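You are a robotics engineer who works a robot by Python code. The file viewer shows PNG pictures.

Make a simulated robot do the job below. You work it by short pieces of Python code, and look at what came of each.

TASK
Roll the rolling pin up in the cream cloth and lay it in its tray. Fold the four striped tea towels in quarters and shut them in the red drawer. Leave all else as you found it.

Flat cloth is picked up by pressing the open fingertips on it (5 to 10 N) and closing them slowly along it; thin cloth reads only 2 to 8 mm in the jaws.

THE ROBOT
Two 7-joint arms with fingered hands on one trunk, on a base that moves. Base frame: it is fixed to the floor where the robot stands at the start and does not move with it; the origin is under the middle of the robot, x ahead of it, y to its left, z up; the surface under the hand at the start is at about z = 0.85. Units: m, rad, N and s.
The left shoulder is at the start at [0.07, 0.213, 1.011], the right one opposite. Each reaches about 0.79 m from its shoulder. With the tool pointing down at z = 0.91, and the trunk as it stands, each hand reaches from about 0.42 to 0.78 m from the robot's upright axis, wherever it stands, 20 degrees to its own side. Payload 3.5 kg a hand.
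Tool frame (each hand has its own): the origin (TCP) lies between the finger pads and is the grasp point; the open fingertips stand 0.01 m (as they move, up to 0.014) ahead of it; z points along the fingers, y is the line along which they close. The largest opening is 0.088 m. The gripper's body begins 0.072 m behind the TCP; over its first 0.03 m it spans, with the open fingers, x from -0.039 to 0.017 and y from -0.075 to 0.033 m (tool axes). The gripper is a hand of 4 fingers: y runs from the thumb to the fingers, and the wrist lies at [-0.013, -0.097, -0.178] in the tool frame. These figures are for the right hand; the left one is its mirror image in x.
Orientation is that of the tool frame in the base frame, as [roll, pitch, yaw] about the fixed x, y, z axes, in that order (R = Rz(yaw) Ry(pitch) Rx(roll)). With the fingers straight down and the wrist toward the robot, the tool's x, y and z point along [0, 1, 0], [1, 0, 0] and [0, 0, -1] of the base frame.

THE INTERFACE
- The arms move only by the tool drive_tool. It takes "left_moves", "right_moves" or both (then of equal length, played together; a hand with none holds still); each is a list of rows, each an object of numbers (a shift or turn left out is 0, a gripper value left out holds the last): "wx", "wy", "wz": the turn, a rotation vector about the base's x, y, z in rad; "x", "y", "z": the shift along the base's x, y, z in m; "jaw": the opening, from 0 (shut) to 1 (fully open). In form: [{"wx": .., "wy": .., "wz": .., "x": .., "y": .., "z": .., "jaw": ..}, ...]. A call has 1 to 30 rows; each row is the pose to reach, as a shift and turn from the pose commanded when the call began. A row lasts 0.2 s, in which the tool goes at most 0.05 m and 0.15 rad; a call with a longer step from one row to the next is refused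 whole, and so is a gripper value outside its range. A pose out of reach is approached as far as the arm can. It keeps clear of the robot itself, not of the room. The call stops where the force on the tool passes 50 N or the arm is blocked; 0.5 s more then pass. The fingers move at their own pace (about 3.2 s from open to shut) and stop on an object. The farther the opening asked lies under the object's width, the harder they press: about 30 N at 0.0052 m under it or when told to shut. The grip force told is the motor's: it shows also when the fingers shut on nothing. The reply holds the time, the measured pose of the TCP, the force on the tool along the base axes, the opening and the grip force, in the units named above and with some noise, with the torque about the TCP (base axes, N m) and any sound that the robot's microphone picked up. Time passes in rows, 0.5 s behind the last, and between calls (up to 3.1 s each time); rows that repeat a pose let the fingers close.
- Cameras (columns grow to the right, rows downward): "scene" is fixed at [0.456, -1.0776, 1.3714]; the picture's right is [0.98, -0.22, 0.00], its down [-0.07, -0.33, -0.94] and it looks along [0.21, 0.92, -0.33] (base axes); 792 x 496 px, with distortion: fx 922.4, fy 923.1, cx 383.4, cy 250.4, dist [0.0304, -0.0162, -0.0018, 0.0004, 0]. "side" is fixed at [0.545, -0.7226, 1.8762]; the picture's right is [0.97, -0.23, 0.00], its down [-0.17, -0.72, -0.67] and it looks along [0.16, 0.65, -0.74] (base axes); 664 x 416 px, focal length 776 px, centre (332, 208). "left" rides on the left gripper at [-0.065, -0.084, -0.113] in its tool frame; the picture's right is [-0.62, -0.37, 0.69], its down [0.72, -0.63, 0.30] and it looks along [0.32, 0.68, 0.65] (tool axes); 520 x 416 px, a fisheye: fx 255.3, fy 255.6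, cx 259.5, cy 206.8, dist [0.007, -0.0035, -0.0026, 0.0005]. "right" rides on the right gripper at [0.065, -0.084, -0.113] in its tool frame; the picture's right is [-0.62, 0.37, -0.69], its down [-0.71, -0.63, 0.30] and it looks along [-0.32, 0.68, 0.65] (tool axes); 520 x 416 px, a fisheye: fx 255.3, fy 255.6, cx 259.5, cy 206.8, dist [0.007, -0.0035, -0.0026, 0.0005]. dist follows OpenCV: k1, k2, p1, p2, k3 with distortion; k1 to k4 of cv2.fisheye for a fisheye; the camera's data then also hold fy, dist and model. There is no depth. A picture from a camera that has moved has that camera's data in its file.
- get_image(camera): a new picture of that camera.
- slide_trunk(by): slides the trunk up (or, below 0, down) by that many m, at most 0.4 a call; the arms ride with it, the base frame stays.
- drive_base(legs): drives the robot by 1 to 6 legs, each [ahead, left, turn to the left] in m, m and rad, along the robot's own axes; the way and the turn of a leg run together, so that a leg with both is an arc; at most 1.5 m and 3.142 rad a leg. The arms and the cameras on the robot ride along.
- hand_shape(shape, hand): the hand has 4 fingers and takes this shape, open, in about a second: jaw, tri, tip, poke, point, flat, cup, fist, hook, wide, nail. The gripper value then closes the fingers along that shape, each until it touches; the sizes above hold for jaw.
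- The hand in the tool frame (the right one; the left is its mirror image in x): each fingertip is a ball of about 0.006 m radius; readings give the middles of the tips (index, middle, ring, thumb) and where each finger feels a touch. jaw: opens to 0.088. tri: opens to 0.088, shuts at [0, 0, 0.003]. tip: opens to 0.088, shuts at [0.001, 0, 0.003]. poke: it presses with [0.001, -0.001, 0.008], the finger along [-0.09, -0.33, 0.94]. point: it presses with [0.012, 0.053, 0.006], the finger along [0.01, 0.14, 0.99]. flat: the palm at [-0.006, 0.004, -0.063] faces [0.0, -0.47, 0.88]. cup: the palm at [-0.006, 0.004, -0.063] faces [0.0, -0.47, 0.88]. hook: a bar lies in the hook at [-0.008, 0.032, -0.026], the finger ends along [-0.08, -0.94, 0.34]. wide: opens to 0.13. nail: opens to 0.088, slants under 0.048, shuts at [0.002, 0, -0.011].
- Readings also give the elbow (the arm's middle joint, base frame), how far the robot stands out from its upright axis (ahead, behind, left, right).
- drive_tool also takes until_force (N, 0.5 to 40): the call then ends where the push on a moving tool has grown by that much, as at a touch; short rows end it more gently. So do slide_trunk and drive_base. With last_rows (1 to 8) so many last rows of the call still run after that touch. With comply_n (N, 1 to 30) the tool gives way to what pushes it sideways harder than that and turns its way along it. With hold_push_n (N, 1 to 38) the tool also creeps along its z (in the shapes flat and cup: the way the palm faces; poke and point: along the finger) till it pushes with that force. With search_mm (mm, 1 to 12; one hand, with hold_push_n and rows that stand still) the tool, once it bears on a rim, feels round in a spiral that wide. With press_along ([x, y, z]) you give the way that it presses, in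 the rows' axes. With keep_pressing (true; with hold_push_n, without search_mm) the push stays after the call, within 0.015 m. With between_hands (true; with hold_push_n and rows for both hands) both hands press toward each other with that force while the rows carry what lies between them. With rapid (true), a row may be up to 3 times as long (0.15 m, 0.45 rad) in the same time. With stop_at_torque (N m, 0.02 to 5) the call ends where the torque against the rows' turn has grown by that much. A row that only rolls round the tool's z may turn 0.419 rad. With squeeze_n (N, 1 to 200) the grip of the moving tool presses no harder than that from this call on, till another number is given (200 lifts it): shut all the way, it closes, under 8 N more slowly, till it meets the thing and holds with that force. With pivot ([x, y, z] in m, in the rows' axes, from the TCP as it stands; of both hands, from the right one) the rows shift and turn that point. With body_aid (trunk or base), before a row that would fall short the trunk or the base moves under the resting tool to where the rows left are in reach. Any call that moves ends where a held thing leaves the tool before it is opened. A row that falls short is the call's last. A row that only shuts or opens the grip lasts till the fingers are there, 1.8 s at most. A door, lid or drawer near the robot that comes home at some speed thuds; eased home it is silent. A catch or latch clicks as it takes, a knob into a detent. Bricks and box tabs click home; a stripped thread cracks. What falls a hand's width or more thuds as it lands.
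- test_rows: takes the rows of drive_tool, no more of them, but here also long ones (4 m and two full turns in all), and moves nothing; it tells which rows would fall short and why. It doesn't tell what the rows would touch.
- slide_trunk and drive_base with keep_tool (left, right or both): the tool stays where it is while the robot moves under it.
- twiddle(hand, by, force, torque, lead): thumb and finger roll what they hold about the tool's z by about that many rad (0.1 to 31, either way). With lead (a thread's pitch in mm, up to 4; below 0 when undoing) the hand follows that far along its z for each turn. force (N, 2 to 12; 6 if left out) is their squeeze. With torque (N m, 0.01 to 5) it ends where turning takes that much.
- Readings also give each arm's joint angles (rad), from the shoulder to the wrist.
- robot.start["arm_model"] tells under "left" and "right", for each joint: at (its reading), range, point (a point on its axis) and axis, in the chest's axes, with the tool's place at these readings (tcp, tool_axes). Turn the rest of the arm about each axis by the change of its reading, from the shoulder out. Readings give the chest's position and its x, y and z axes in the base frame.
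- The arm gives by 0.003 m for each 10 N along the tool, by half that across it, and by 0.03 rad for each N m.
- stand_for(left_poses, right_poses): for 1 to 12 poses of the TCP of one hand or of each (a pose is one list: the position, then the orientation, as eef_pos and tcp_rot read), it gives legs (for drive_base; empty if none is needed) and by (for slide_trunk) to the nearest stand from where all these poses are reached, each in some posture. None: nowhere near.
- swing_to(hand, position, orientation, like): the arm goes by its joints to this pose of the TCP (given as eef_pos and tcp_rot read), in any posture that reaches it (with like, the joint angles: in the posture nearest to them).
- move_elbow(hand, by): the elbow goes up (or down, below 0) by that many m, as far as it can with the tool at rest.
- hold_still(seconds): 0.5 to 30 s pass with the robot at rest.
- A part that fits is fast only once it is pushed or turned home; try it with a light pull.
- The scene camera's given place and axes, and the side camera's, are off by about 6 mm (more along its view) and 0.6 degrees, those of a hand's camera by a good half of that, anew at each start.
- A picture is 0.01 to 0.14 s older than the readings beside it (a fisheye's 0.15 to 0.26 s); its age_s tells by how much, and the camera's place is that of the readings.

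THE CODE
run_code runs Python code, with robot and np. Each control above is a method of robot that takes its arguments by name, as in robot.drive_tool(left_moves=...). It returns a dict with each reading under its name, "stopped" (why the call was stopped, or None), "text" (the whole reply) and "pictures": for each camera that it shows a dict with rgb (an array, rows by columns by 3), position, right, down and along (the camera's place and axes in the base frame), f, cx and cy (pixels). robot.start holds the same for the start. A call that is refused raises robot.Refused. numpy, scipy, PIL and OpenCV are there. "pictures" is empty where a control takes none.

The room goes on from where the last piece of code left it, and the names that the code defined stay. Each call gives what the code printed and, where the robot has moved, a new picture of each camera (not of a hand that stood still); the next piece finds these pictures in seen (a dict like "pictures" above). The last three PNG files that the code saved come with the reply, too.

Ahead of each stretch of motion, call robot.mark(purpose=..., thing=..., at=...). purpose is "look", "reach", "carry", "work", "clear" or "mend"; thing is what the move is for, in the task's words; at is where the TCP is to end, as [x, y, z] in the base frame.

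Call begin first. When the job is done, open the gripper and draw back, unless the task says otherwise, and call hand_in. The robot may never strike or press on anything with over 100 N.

Request:
begin()

```text
The code runs in /workdir/runs/start0.
clock: 0.0
left_eef_pos: [0.4781, 0.1425, 0.8722]
left_tcp_rot: [3.137, 0.003, 1.58]
left_contact_force: [0.0, 0.0, 0.0]
left_ft_torque: [0.0, 0.0, 0.0]
left_width: 0.0874
left_grip_force: 0.1
left_shape: jaw
left_fingertips: [[-0.0054, 0.0488, 0.0022], [0.0082, 0.0497, 0.0035], [0.0238, 0.0496, 0.0002], [-0.0002, -0.0504, 0.0012]]
left_joint angles: [2.667, 0.284, 0.536, 2.204, 0.606, 0.093, 0.073]
left_elbow: [0.2242, 0.2809, 1.2559]
right_eef_pos: [0.4516, -0.2277, 0.9166]
right_tcp_rot: [3.135, -0.002, 1.569]
right_contact_force: [0.0, 0.0, 0.0]
right_ft_torque: [0.0, 0.0, 0.0]
right_width: 0.0874
right_grip_force: 0.0
right_shape: jaw
right_fingertips: [[0.0046, 0.0494, 0.0023], [-0.0093, 0.0491, 0.0037], [-0.023, 0.0506, -0.0001], [-0.0005, -0.0505, 0.0011]]
right_joint angles: [2.649, 0.867, 0.853, 2.269, 1.105, 0.03, -0.272]
right_elbow: [0.185, -0.424, 1.1849]
trunk travel left (down, up): [-0.574, 0.266]
robot x, y, heading: [-0.0013, 0.0023, -0.0]
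stands out: [0.54, 0.26, 0.35, 0.5]
chest position: [0.0026, -0.0006, 1.0112]
chest axes: [[1.0, 0.0, -0.0026], [0.0, 1.0, 0.0006], [0.0026, -0.0006, 1.0]]
at 0 s; pictures: scene, right, left, side
```

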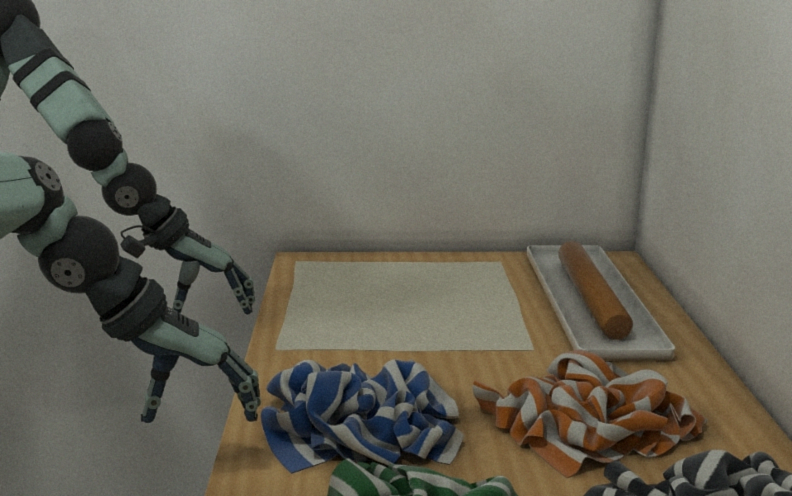

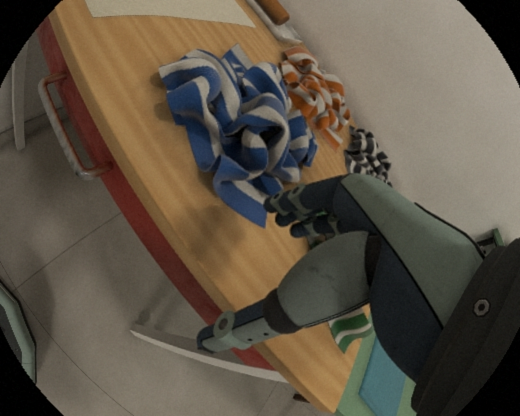

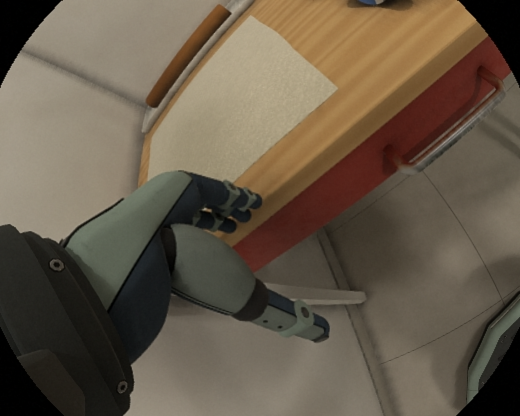

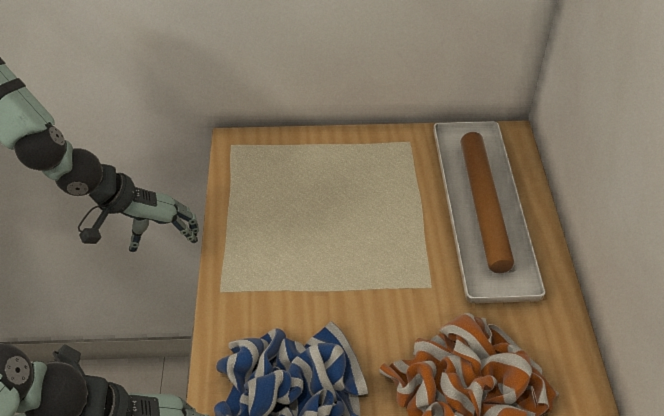

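```python
import numpy as np, cv2, os
from PIL import Image
print(robot.start.keys())
print(robot.start['text'] if 'text' in robot.start else '')
print(robot.start['arm_model'])
for k,v in robot.start['pictures'].items():
    print(k,{a:b for a,b in v.items() if a!='rgb'}, v['rgb'].shape)
print(os.getcwd(), os.listdir('.'))
print([m for m in dir(robot) if not m.startswith('_')])
def big(p,name,s=2,crop=None):
    im=p['rgb'] if isinstance(p,dict) else p
    if crop is not None:
        x0,y0,x1,y1=crop; im=im[y0:y1,x0:x1]
    im=cv2.resize(np.ascontiguousarray(im),None,fx=s,fy=s,interpolation=cv2.INTER_CUBIC)
    Image.fromarray(im).save(name)
P=robot.start['pictures']
big(P['scene'],'a.png',2); big(P['right'],'b.png',3); big(P['left'],'c.png',3)
```

```text
dict_keys(['stopped', 'text', 'clock', 'left_eef_pos', 'left_tcp_rot', 'left_contact_force', 'left_ft_torque', 'left_width', 'left_grip_force', 'left_shape', 'left_fingertips', 'left_joint angles', 'left_elbow', 'right_eef_pos', 'right_tcp_rot', 'right_contact_force', 'right_ft_torque', 'right_width', 'right_grip_force', 'right_shape', 'right_fingertips', 'right_joint angles', 'right_elbow', 'trunk travel left (down, up)', 'robot x, y, heading', 'stands out', 'chest position', 'chest axes', 'pictures', 'arm_model'])
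clock: 0.0
left_eef_pos: [0.4781, 0.1425, 0.8722]
left_tcp_rot: [3.137, 0.003, 1.58]
left_contact_force: [0.0, 0.0, 0.0]
left_ft_torque: [0.0, 0.0, 0.0]
left_width: 0.0874
left_grip_force: 0.1
left_shape: jaw
left_fingertips: [[-0.0054, 0.0488, 0.0022], [0.0082, 0.0497, 0.0035], [0.0238, 0.0496, 0.0002], [-0.0002, -0.0504, 0.0012]]
left_joint angles: [2.667, 0.284, 0.536, 2.204, 0.606, 0.093, 0.073]
left_elbow: [0.2242, 0.2809, 1.2559]
right_eef_pos: [0.4516, -0.2277, 0.9166]
right_tcp_rot: [3.135, -0.002, 1.569]
right_contact_force: [0.0, 0.0, 0.0]
right_ft_torque: [0.0, 0.0, 0.0]
right_width: 0.0874
right_grip_force: 0.0
right_shape: jaw
right_fingertips: [[0.0046, 0.0494, 0.0023], [-0.0093, 0.0491, 0.0037], [-0.023, 0.0506, -0.0001], [-0.0005, -0.0505, 0.0011]]
right_joint angles: [2.649, 0.867, 0.853, 2.269, 1.105, 0.03, -0.272]
right_elbow: [0.185, -0.424, 1.1849]
trunk travel left (down, up): [-0.574, 0.266]
robot x, y, heading: [-0.0013, 0.0023, -0.0]
stands out: [0.54, 0.26, 0.35, 0.5]
chest position: [0.0026, -0.0006, 1.0112]
chest axes: [[1.0, 0.0, -0.0026], [0.0, 1.0, 0.0006], [0.0026, -0.0006, 1.0]]
{'left': {'at': [2.66669, 0.28362, 0.53634, 2.20383, 0.60528, 0.09268, 0.07365], 'range': [[-1.15192, 2.96706], [-0.40143, 2.56563], [-2.56563, 2.56563], [0.03491, 2.51327], [-1.46608, 1.46608], [-2.00713, 2.00713], [-3.00197, 3.00197]], 'point': [[0.0674, 0.146, 0.0002], [0.0674, 0.2135, 0.0002], [0.1061, 0.2383, 0.0759], [0.2203, 0.282, 0.2448], [0.3358, 0.1557, 0.1011], [0.3745, 0.1563, 0.04], [0.4081, 0.1564, -0.0035]], 'axis': [[0.0, -1.0, 0.0006], [-0.8905, 0.0003, 0.455], [-0.4368, -0.2804, -0.8548], [0.3456, 0.8249, -0.4472], [0.8435, -0.0643, 0.5333], [-0.0502, -0.9979, -0.0408], [-0.6106, -0.0016, 0.7919]], 'slides': [False, False, False, False, False, False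, False], 'tcp': [0.4734, 0.1437, -0.1367], 'tool_axes': [[-0.008, 1.0, -0.0041], [0.9999, 0.008, 0.0111], [0.0111, -0.004, -0.9999]]}, 'right': {'at': [2.64854, 0.86743, 0.85382, 2.26823, 1.10497, 0.02967, -0.2721], 'range': [[-1.15192, 2.96706], [-0.40143, 2.56563], [-2.56563, 2.56563], [0.03491, 2.51327], [-1.46608, 1.46608], [-2.00713, 2.00713], [-3.00197, 3.00197]], 'point': [[0.0674, -0.1448, 0.0004], [0.0674, -0.2123, 0.0005], [0.0944, -0.2798, 0.051], [0.1819, -0.4231, 0.1747], [0.3055, -0.2396, 0.1433], [0.3481, -0.2391, 0.0848], [0.3817, -0.2391, 0.0412]], 'axis': [[0.0, -1.0, 0.0006], [0.8821, -0.0003, -0.471], [0.3047, -0.7623, 0.571], [-0.4289, 0.4255, 0.7968], [-0.7797, 0.2711, -0.5645], [-0.2149, -0.9625, -0.1655], [0.611, -0.0004, -0.7916]], 'slides': [False, False, False, False, False, False, False], 'tcp': [0.447, -0.2265, -0.0919], 'tool_axes': [[0.0023, 1.0, 0.0013], [0.9999, -0.0023, 0.0116], [0.0116, 0.0013, -0.9999]]}}
scene {'position': array([ 0.456 , -1.0776,  1.3714]), 'right': array([ 0.9751, -0.2217,  0.    ]), 'down': array([-0.0739, -0.3252, -0.9428]), 'along': array([ 0.209 ,  0.9193, -0.3335]), 'f': 922.4, 'cx': 383.4, 'cy': 250.4, 'fy': 923.1, 'dist': array([ 0.0304, -0.0162, -0.0018,  0.0004,  0.    ]), 'model': 'radial', 'age_s': 0.121} (496, 792, 3)
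right {'position': array([ 0.3673, -0.1626,  1.0293]), 'right': array([ 0.3599, -0.6231,  0.6945]), 'down': array([-0.6305, -0.7111, -0.3112]), 'along': array([ 0.6877, -0.3259, -0.6488]), 'f': 255.3, 'cx': 259.5, 'cy': 206.8, 'fy': 255.6, 'dist': array([ 0.007 , -0.0035, -0.0026,  0.0005]), 'model': 'fisheye', 'age_s': 0.253} (416, 520, 3)
left {'position': array([0.3946, 0.077 , 0.9836]), 'right': array([-0.359 , -0.6245, -0.6937]), 'down': array([-0.6321,  0.7095, -0.3116]), 'along': array([ 0.6868,  0.3266, -0.6494]), 'f': 255.3, 'cx': 259.5, 'cy': 206.8, 'fy': 255.6, 'dist': array([ 0.007 , -0.0035, -0.0026,  0.0005]), 'model': 'fisheye', 'age_s': 0.21} (416, 520, 3)
side {'position': array([ 0.545 , -0.7226,  1.8762]), 'right': array([ 0.9725, -0.2331,  0.    ]), 'down': array([-0.1735, -0.7237, -0.668 ]), 'along': array([ 0.1557,  0.6496, -0.7442]), 'f': 776.3, 'cx': 332.0, 'cy': 208.0, 'age_s': 0.084} (416, 664, 3)
/workdir/runs/start0 ['now.json', '.link', '.new', '.mark', '.shown', 'printed.txt', 'pics']
['Refused', 'start']
at 0 s; pictures: a.png, b.png, c.png
```

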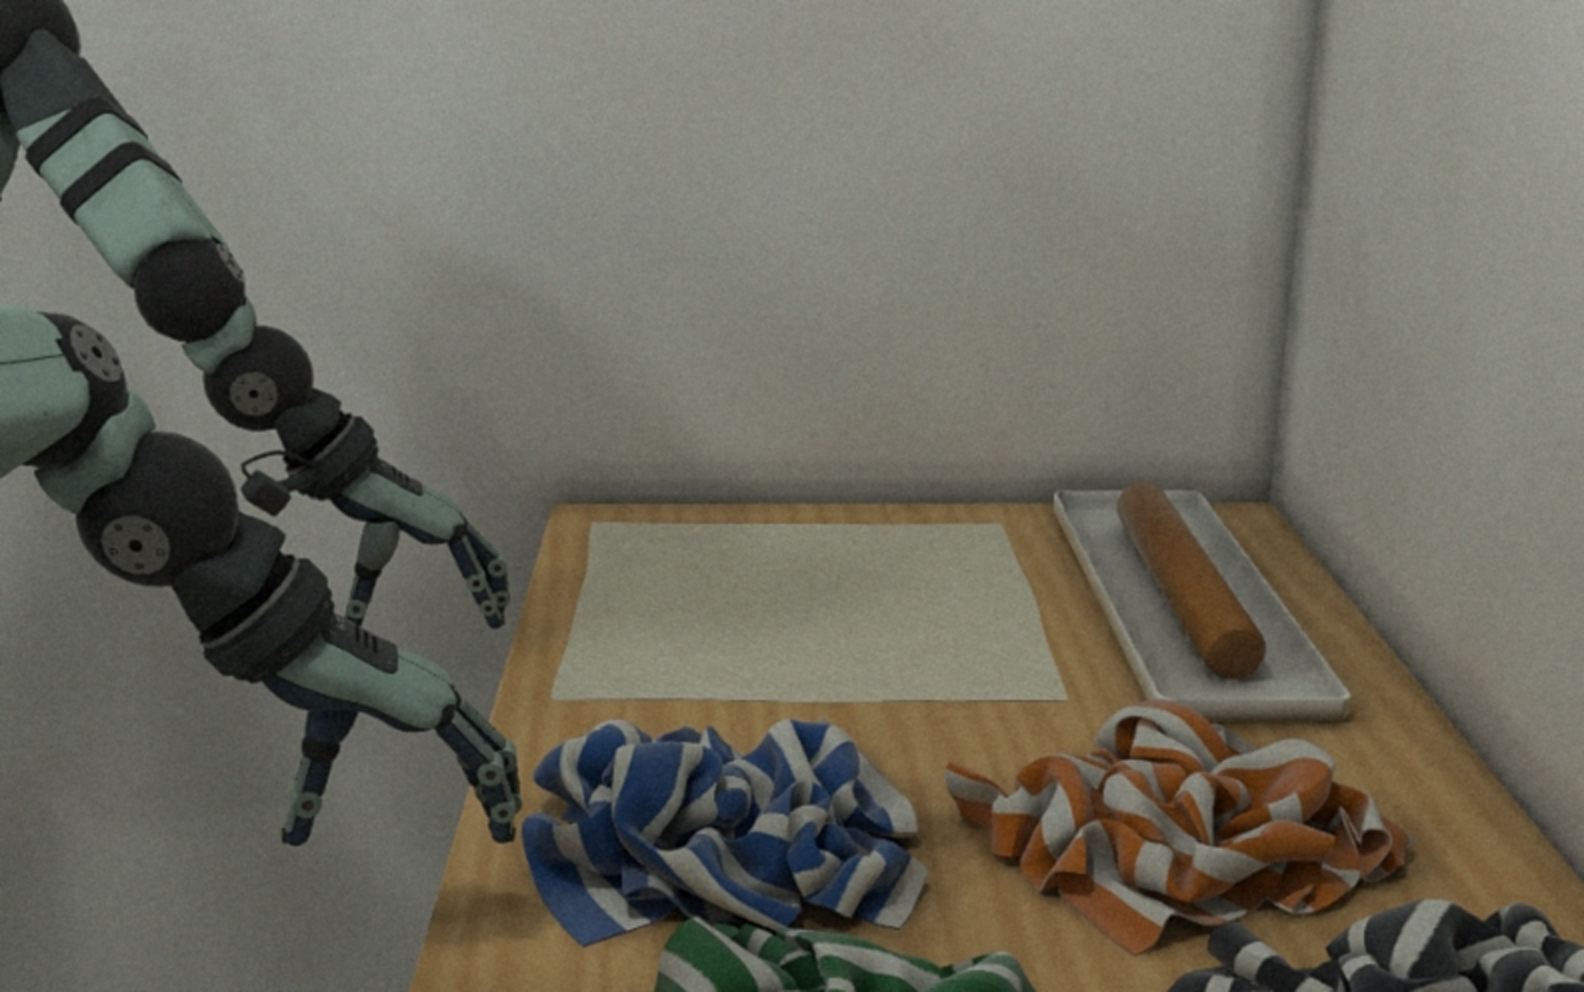

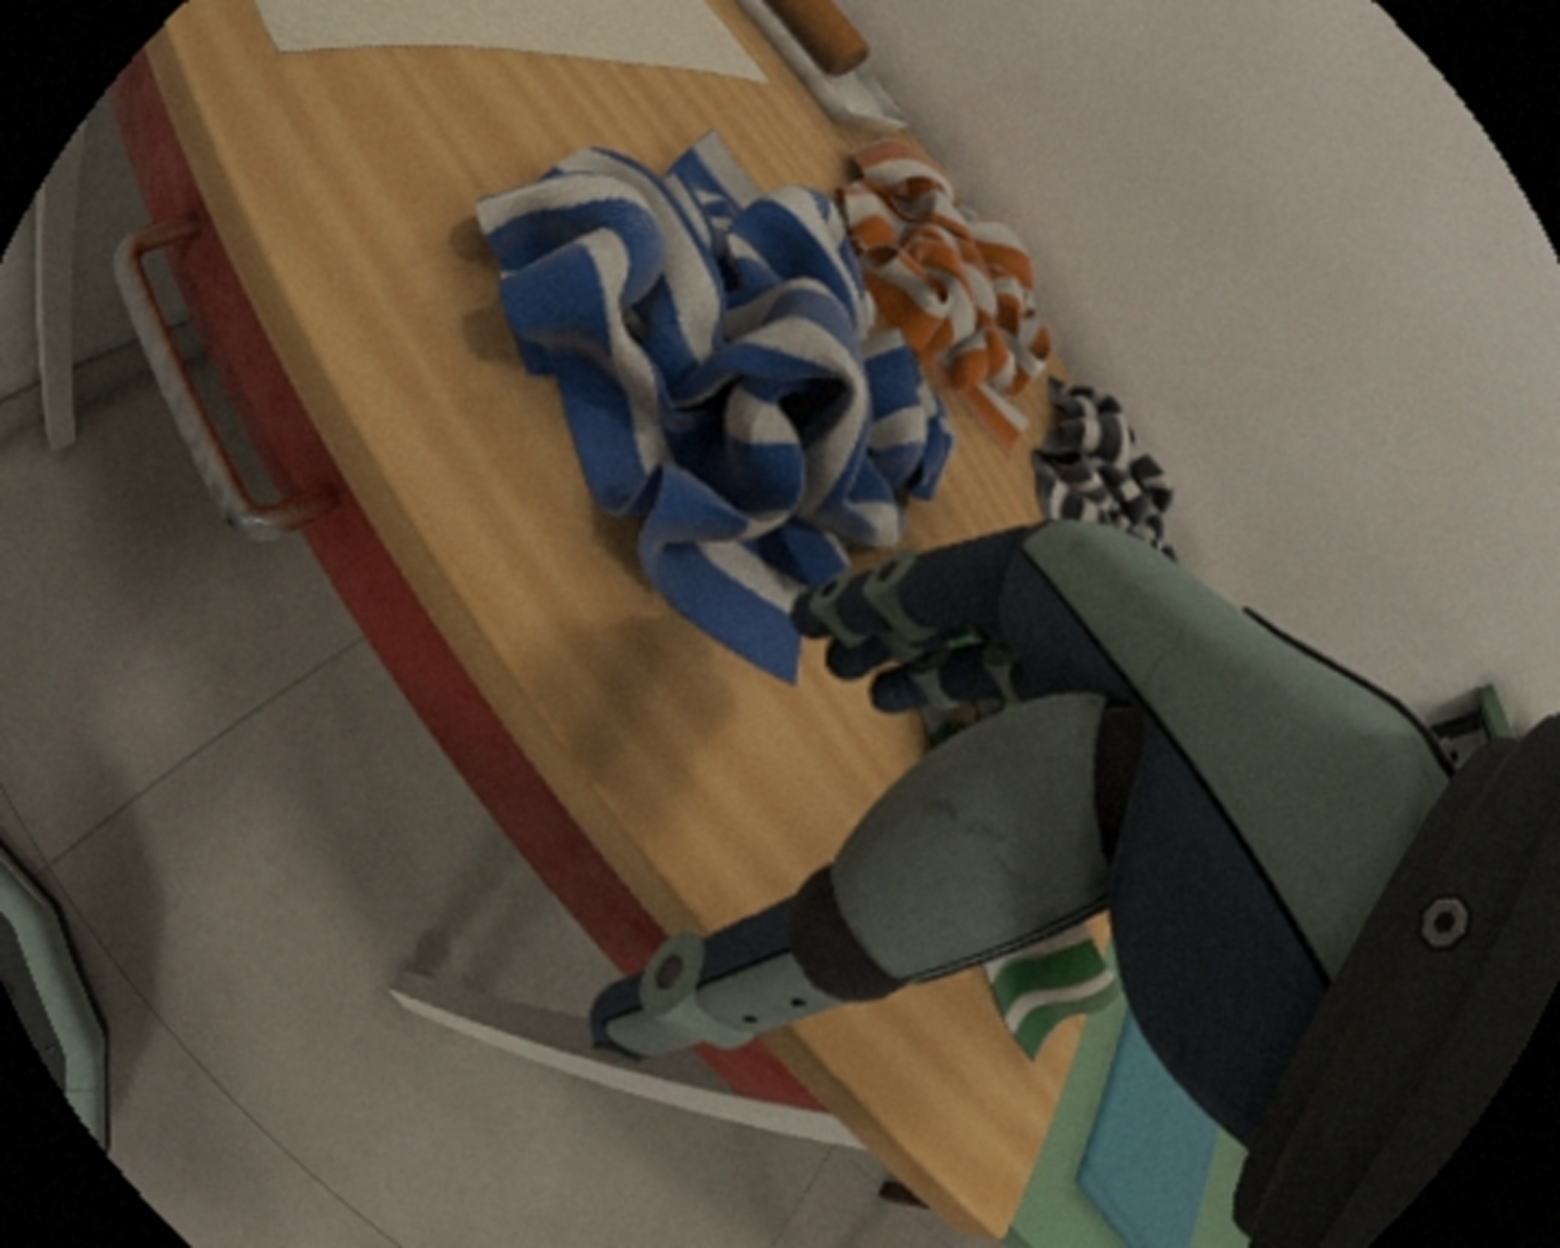

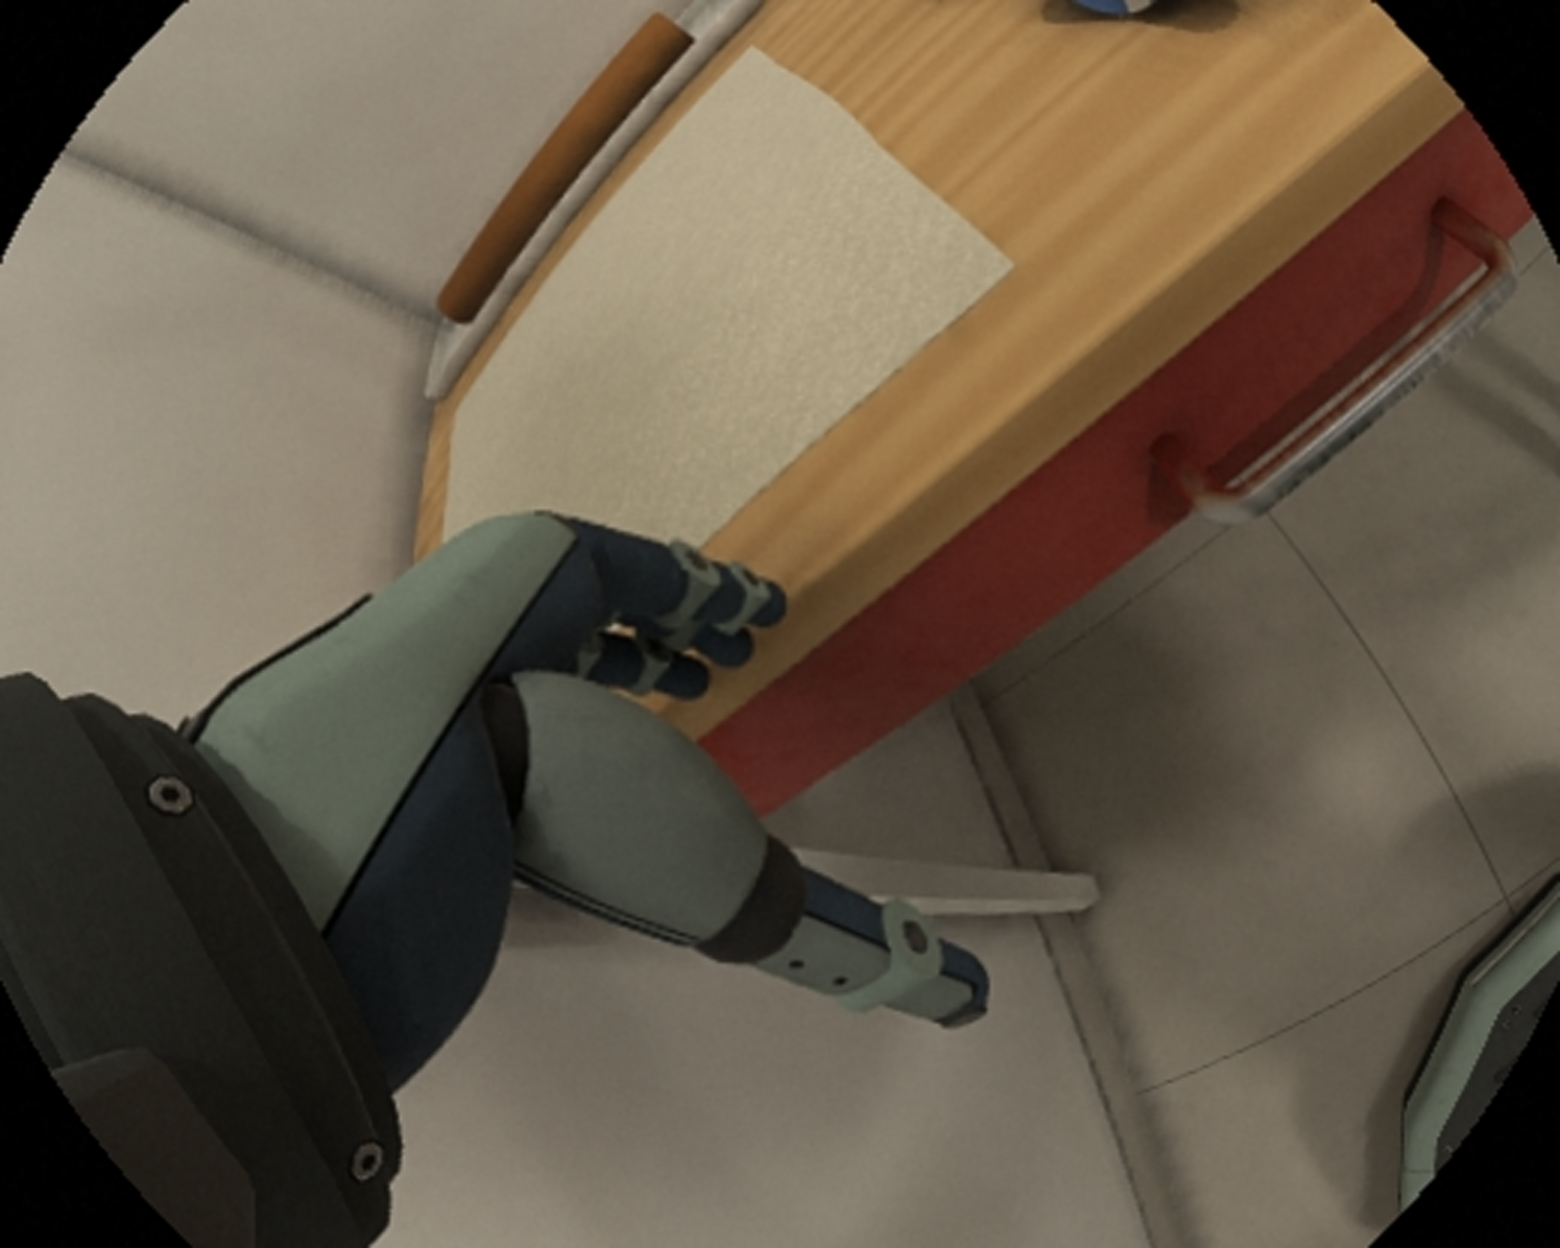

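```python
lib = r'''
import numpy as np, cv2
from PIL import Image
from scipy.spatial.transform import Rotation as Rot
def camR(p):
    R=np.array([p['right'],p['down'],p['along']],float)
    u,s,vt=np.linalg.svd(R); return u@vt
def proj(p,X):
    X=np.asarray(X,float); sh=X.shape[:-1]; X=X.reshape(-1,3)
    C=(X-np.asarray(p['position']))@camR(p).T
    fx=p['f']; fy=p.get('fy',fx); m=p.get('model',None)
    if m=='fisheye':
        r=np.hypot(C[:,0],C[:,1]); th=np.arctan2(r,C[:,2]); k=p['dist']
        td=th*(1+k[0]*th**2+k[1]*th**4+k[2]*th**6+k[3]*th**8)
        s=td/np.maximum(r,1e-9); x=C[:,0]*s; y=C[:,1]*s
        bad=th>1.45
    else:
        z=np.maximum(C[:,2],1e-6); x=C[:,0]/z; y=C[:,1]/z; bad=C[:,2]<=0.01
        if m=='radial':
            k1,k2,p1,p2,k3=p['dist']; r2=x*x+y*y; bad|=r2>0.8
            rad=1+k1*r2+k2*r2**2+k3*r2**3
            x,y=x*rad+2*p1*x*y+p2*(r2+2*x*x), y*rad+p1*(r2+2*y*y)+2*p2*x*y
    uv=np.stack([fx*x+p['cx'],fy*y+p['cy']],-1); uv[bad]=-1e4
    return uv.reshape(sh+(2,))
def ray(p,uv):
    fx=p['f']; fy=p.get('fy',fx); m=p.get('model',None)
    x=(uv[0]-p['cx'])/fx; y=(uv[1]-p['cy'])/fy
    if m=='fisheye':
        td=np.hypot(x,y); k=p['dist']; th=td
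        for i in range(20): th=td/(1+k[0]*th**2+k[1]*th**4+k[2]*th**6+k[3]*th**8)
        d=np.array([np.sin(th)*x/max(td,1e-9),np.sin(th)*y/max(td,1e-9),np.cos(th)])
    else:
        if m=='radial':
            K=np.array([[fx,0,p['cx']],[0,fy,p['cy']],[0,0,1.]])
            x,y=cv2.undistortPoints(np.array([[uv]],float),K,np.array(p['dist'],float))[0,0]
        d=np.array([x,y,1.]); d/=np.linalg.norm(d)
    return np.asarray(p['position'],float), camR(p).T@d
def onz(p,uv,z):
    o,d=ray(p,uv); return o+d*(z-o[2])/d[2]
def tri(*obs):
    A=np.zeros((3,3)); b=np.zeros(3); L=[]
    for p,uv in obs:
        o,d=ray(p,uv); M=np.eye(3)-np.outer(d,d); A+=M; b+=M@o; L.append((o,M))
    X=np.linalg.solve(A,b)
    return X,[round(float(np.linalg.norm(M@(X-o))),4) for o,M in L]
def big(p,name,s=2,crop=None,grid=0,gain=1.0):
    im=p['rgb'] if isinstance(p,dict) else p
    x0=y0=0
    if crop is not None:
        x0,y0,x1,y1=crop; im=im[y0:y1,x0:x1]
    im=cv2.resize(np.ascontiguousarray(im),None,fx=s,fy=s,interpolation=cv2.INTER_CUBIC)
    if gain!=1: im=np.clip(im.astype(float)*gain,0,255).astype(np.uint8)
    if grid:
        H,W=im.shape[:2]
        for x in range((x0//grid+1)*grid,x0+int(W/s),grid):
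            X=int((x-x0+0.5)*s-0.5); cv2.line(im,(X,0),(X,8),(255,255,0),1); cv2.putText(im,str(x),(X-12,20),0,0.4,(255,255,0),1)
            for y in range((y0//grid+1)*grid,y0+int(H/s),grid):
                Y=int((y-y0+0.5)*s-0.5); cv2.drawMarker(im,(X,Y),(255,255,0),cv2.MARKER_CROSS,5,1)
        for y in range((y0//grid+1)*grid,y0+int(H/s),grid):
            Y=int((y-y0+0.5)*s-0.5); cv2.putText(im,str(y),(2,Y+4),0,0.4,(255,255,0),1)
    if name: Image.fromarray(im).save(name)
    return im
'''
open('lib.py','w').write(lib); exec(lib)
P=robot.start['pictures']
big(P['side'],'a.png',2.5,grid=0)
# triangulate cloth corners
sc=P['scene']; sd=P['side']; L=P['left']; R=P['right']
print('near-right', tri((sc,(276.5,348)),(sd,(220.5,291)),(L,(337.5,88.5)),(R,(93,17))))
print('far-right', tri((sc,(533,349)),(sd,(431,288)),(L,(250,15)),(R,(255.5,27))))
print('near-left', tri((sc,(295.5,260.5)),(sd,(231,145))))
print('far-left', tri((sc,(501,262)),(sd,(410,142))))
print('table near-left', tri((sc,(276,251.5)),(sd,(214,128))))
print('table far-left', tri((sc,(636,251)),(sd,(529,121))))
```

```text
near-right (array([0.55324027, 0.03273498, 0.85150861]), [0.0125, 0.0123, 0.0025, 0.0023])
far-right (array([ 0.8843607 , -0.04110322,  0.85415778]), [0.0138, 0.0109, 0.0055, 0.0052])
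near-left (array([0.6230472 , 0.38715718, 0.83610081]), [0.0132, 0.0132])
far-left (array([0.96638653, 0.32197031, 0.8278915 ]), [0.0131, 0.0131])
table near-left (array([0.59720223, 0.44619801, 0.83385102]), [0.0127, 0.0127])
table far-left (array([1.21963707, 0.32759884, 0.8251666 ]), [0.0127, 0.0127])
at 0 s; pictures: a.png
```

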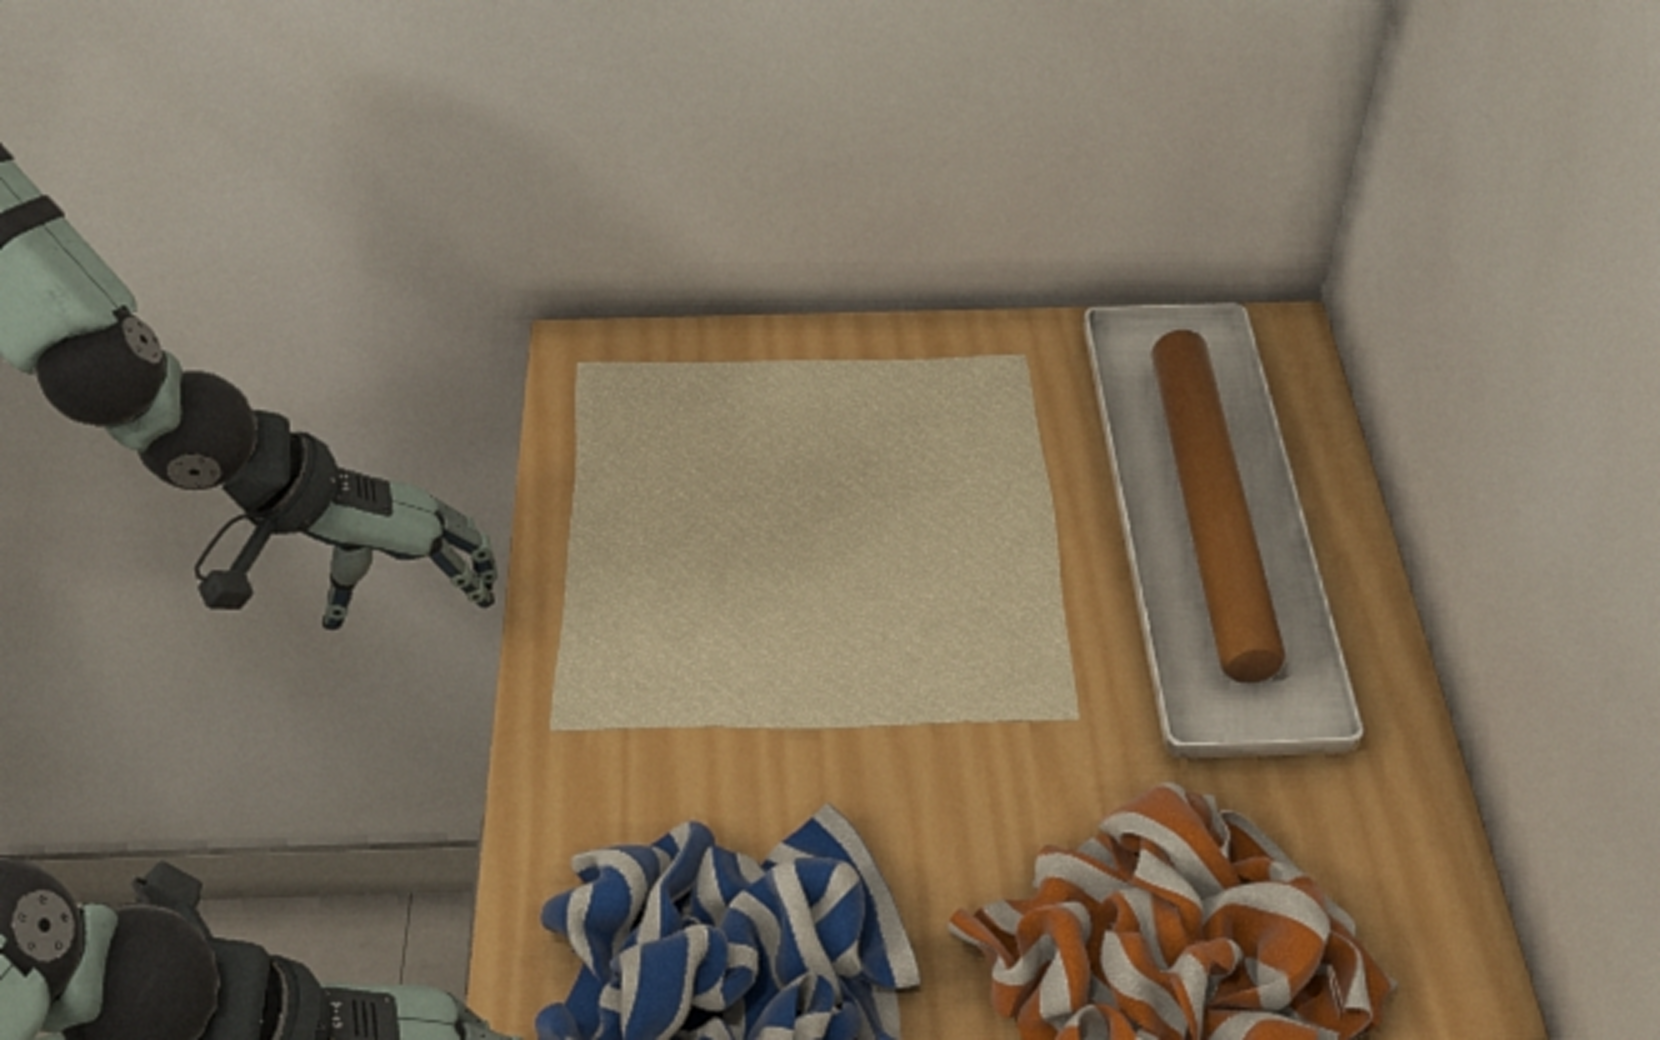

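```python
lib2 = r'''
def toolR(r,h): return Rot.from_euler('xyz',r[h+'_tcp_rot']).as_matrix()
def tips(r,h): return np.array(r[h+'_eef_pos'])+np.array(r[h+'_fingertips'])@toolR(r,h).T
def overlay(p,pts,name,s=4,crop=None,col=(255,0,0),gain=1.0,grid=0):
    im=big(p,None,s,crop,grid=grid,gain=gain); x0,y0=(crop[:2] if crop else (0,0))
    for uv in proj(p,np.array(pts)):
        cv2.circle(im,(int((uv[0]-x0+0.5)*s-0.5),int((uv[1]-y0+0.5)*s-0.5)),3,col,1)
    if name: Image.fromarray(im).save(name)
    return im
'''
open('lib.py','a').write(lib2); exec(lib2)
S=robot.start
T=np.vstack([tips(S,'left'),tips(S,'right')]); print(T)
print(proj(sc,T)); print(proj(sd,T)); print(proj(L,T[:4])); print(proj(R,T[4:]))
overlay(sc,T,'a.png',6,(120,260,300,440),gain=1.6,grid=10)
overlay(sd,T,'b.png',8,(110,180,220,270),gain=1.6,grid=10)
a=overlay(L,T[:4],None,5,(190,170,350,360),gain=1.6,grid=10)
b=overlay(R,T[4:],None,5,(180,170,340,360),gain=1.6,grid=10)
Image.fromarray(np.hstack([a,b])).save('c.png')
```

```text
[[ 0.52695728  0.13754355  0.87024035]
 [ 0.52773807  0.15114736  0.86890371]
 [ 0.52747925  0.16675547  0.8721564 ]
 [ 0.42771006  0.14183191  0.87076915]
 [ 0.50102228 -0.22318483  0.91463493]
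 [ 0.50070655 -0.23708146  0.91320518]
 [ 0.50215684 -0.25079167  0.91698758]
 [ 0.40110754 -0.22810643  0.9151661 ]]
[[241.18456242 301.5939169 ]
 [241.02000202 298.81499924]
 [239.85188802 292.67277916]
 [168.79177762 306.18757785]
 [241.60019395 396.06718716]
 [242.45770372 403.81778693]
 [244.84547378 406.86443704]
 [140.8852695  408.73468593]]
[[202.25380267 239.31445563]
 [201.81189892 233.71060896]
 [200.2839292  225.68006559]
 [142.32729274 247.9024903 ]
 [212.40150485 424.79212744]
 [213.68729897 434.86685132]
 [215.87326184 442.91059086]
 [136.63492928 444.61112558]]
[[250.24591586 199.34359613]
 [240.02618739 212.42795216]
 [224.78475153 225.75201487]
 [311.01991531 326.75995814]]
[[268.06022583 199.17958236]
 [277.87277309 213.43153751]
 [292.74936741 223.29755801]
 [207.84098687 326.41631113]]
at 0 s; pictures: a.png, b.png, c.png
```

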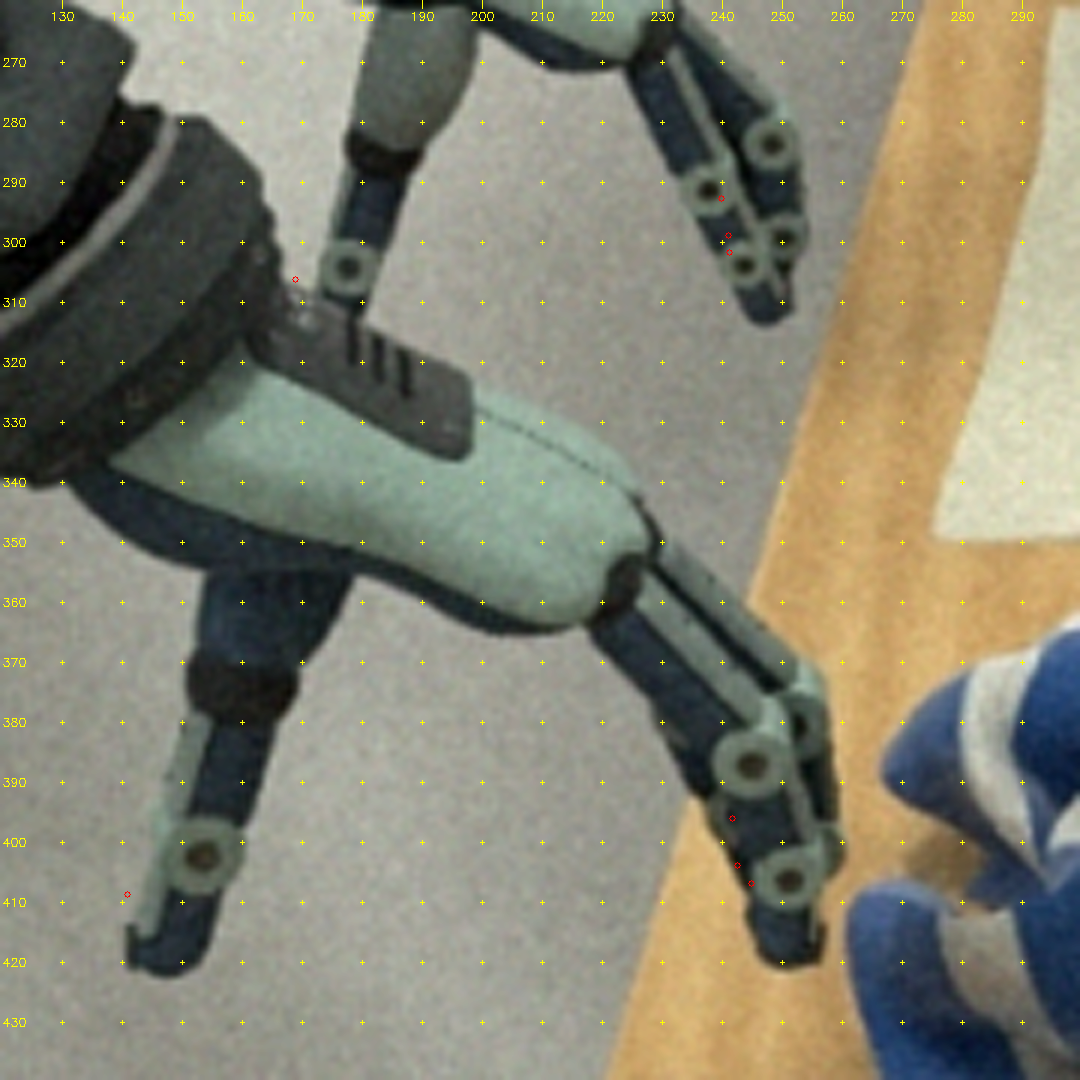

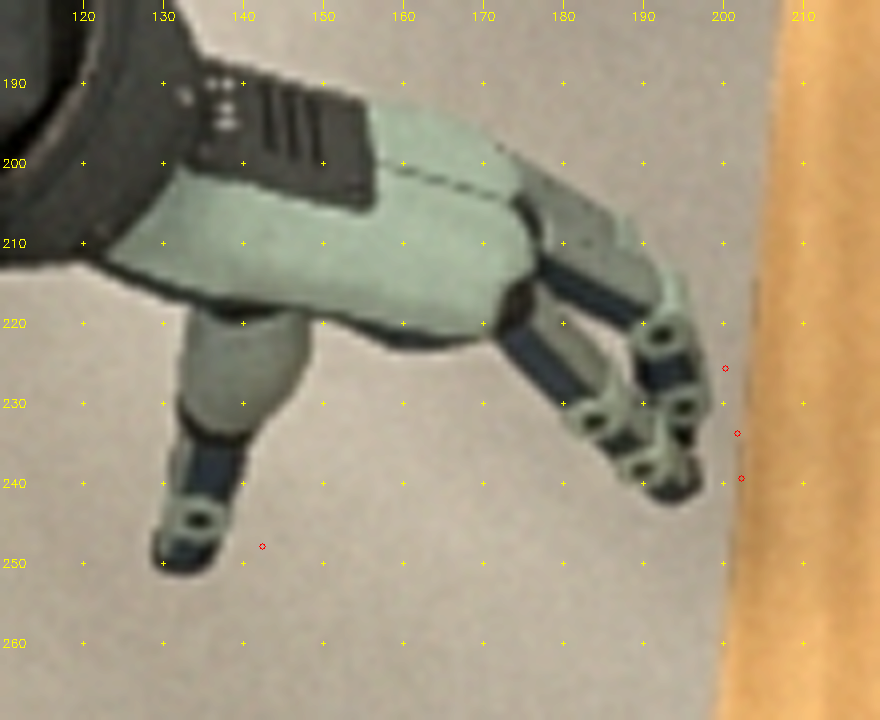

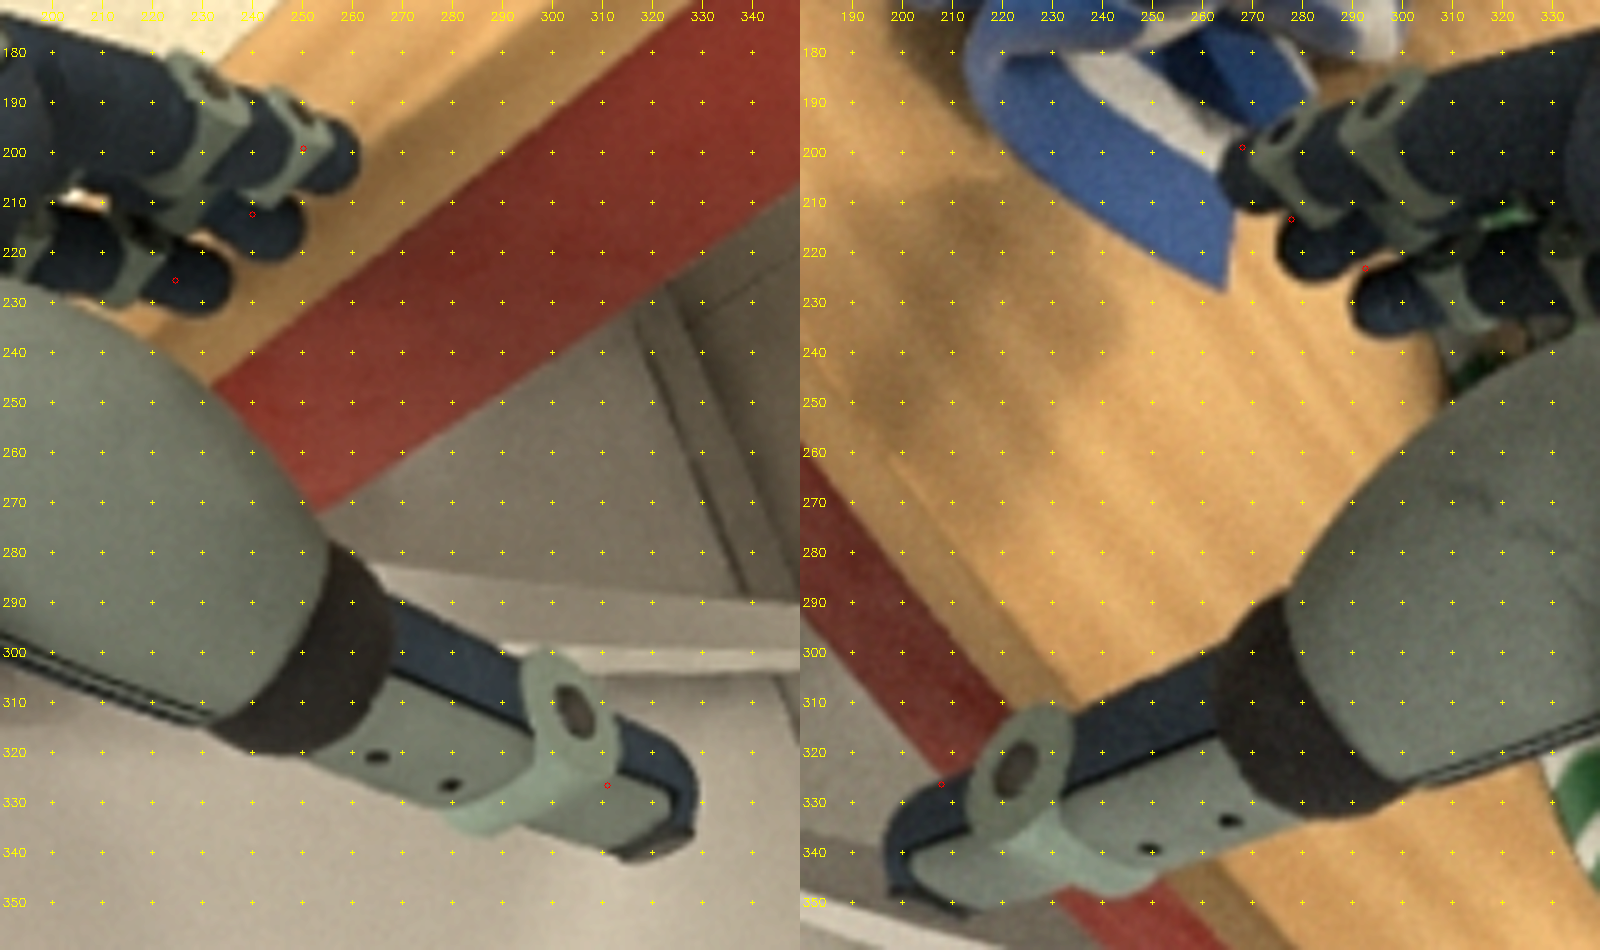

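```python
def crops(items,name,s=8,h=16,cols=6,gain=1.4):
    ims=[]
    for p,uv in items:
        u,v=int(round(uv[0])),int(round(uv[1]))
        im=np.pad(p['rgb'],((h,h),(h,h),(0,0)))[v:v+2*h,u:u+2*h]
        im=cv2.resize(np.ascontiguousarray(im),None,fx=s,fy=s,interpolation=cv2.INTER_CUBIC)
        im=np.clip(im*gain,0,255).astype(np.uint8)
        c=(int((uv[0]-u+h+0.5)*s-0.5),int((uv[1]-v+h+0.5)*s-0.5))
        cv2.circle(im,c,3,(255,0,255),1); cv2.putText(im,'%.1f,%.1f'%tuple(uv),(2,14),0,0.5,(255,255,0),1)
        cv2.rectangle(im,(0,0),(2*h*s-1,2*h*s-1),(0,0,0),1)
        ims.append(im)
    while len(ims)%cols: ims.append(np.zeros_like(ims[0]))
    Image.fromarray(np.vstack([np.hstack(ims[i:i+cols]) for i in range(0,len(ims),cols)])).save(name)
items=[(sc,(275.5,349)),(sd,(220,291.5)),(L,(337.5,88.5)),(R,(92.5,16.7)),(sc,(295.5,260.5)),(sd,(231,145)),
(sc,(533.5,349.5)),(sd,(431,287.5)),(L,(250,15)),(R,(255.5,27)),(sc,(501,262)),(sd,(410,142)),
(sc,(276,251.5)),(sd,(213,128.5)),(sc,(636,251)),(sd,(529,121)),(sc,(292,472.5)),(R,(264.5,227.5)),
(sd,(331,321.5)),(R,(237.5,43.5)),(sc,(573,476)),(R,(336,151.5)),(sc,(474,380.5)),(sd,(380,367))]
crops(items,'a.png')
```

```text
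at 0 s; pictures: a.png
```

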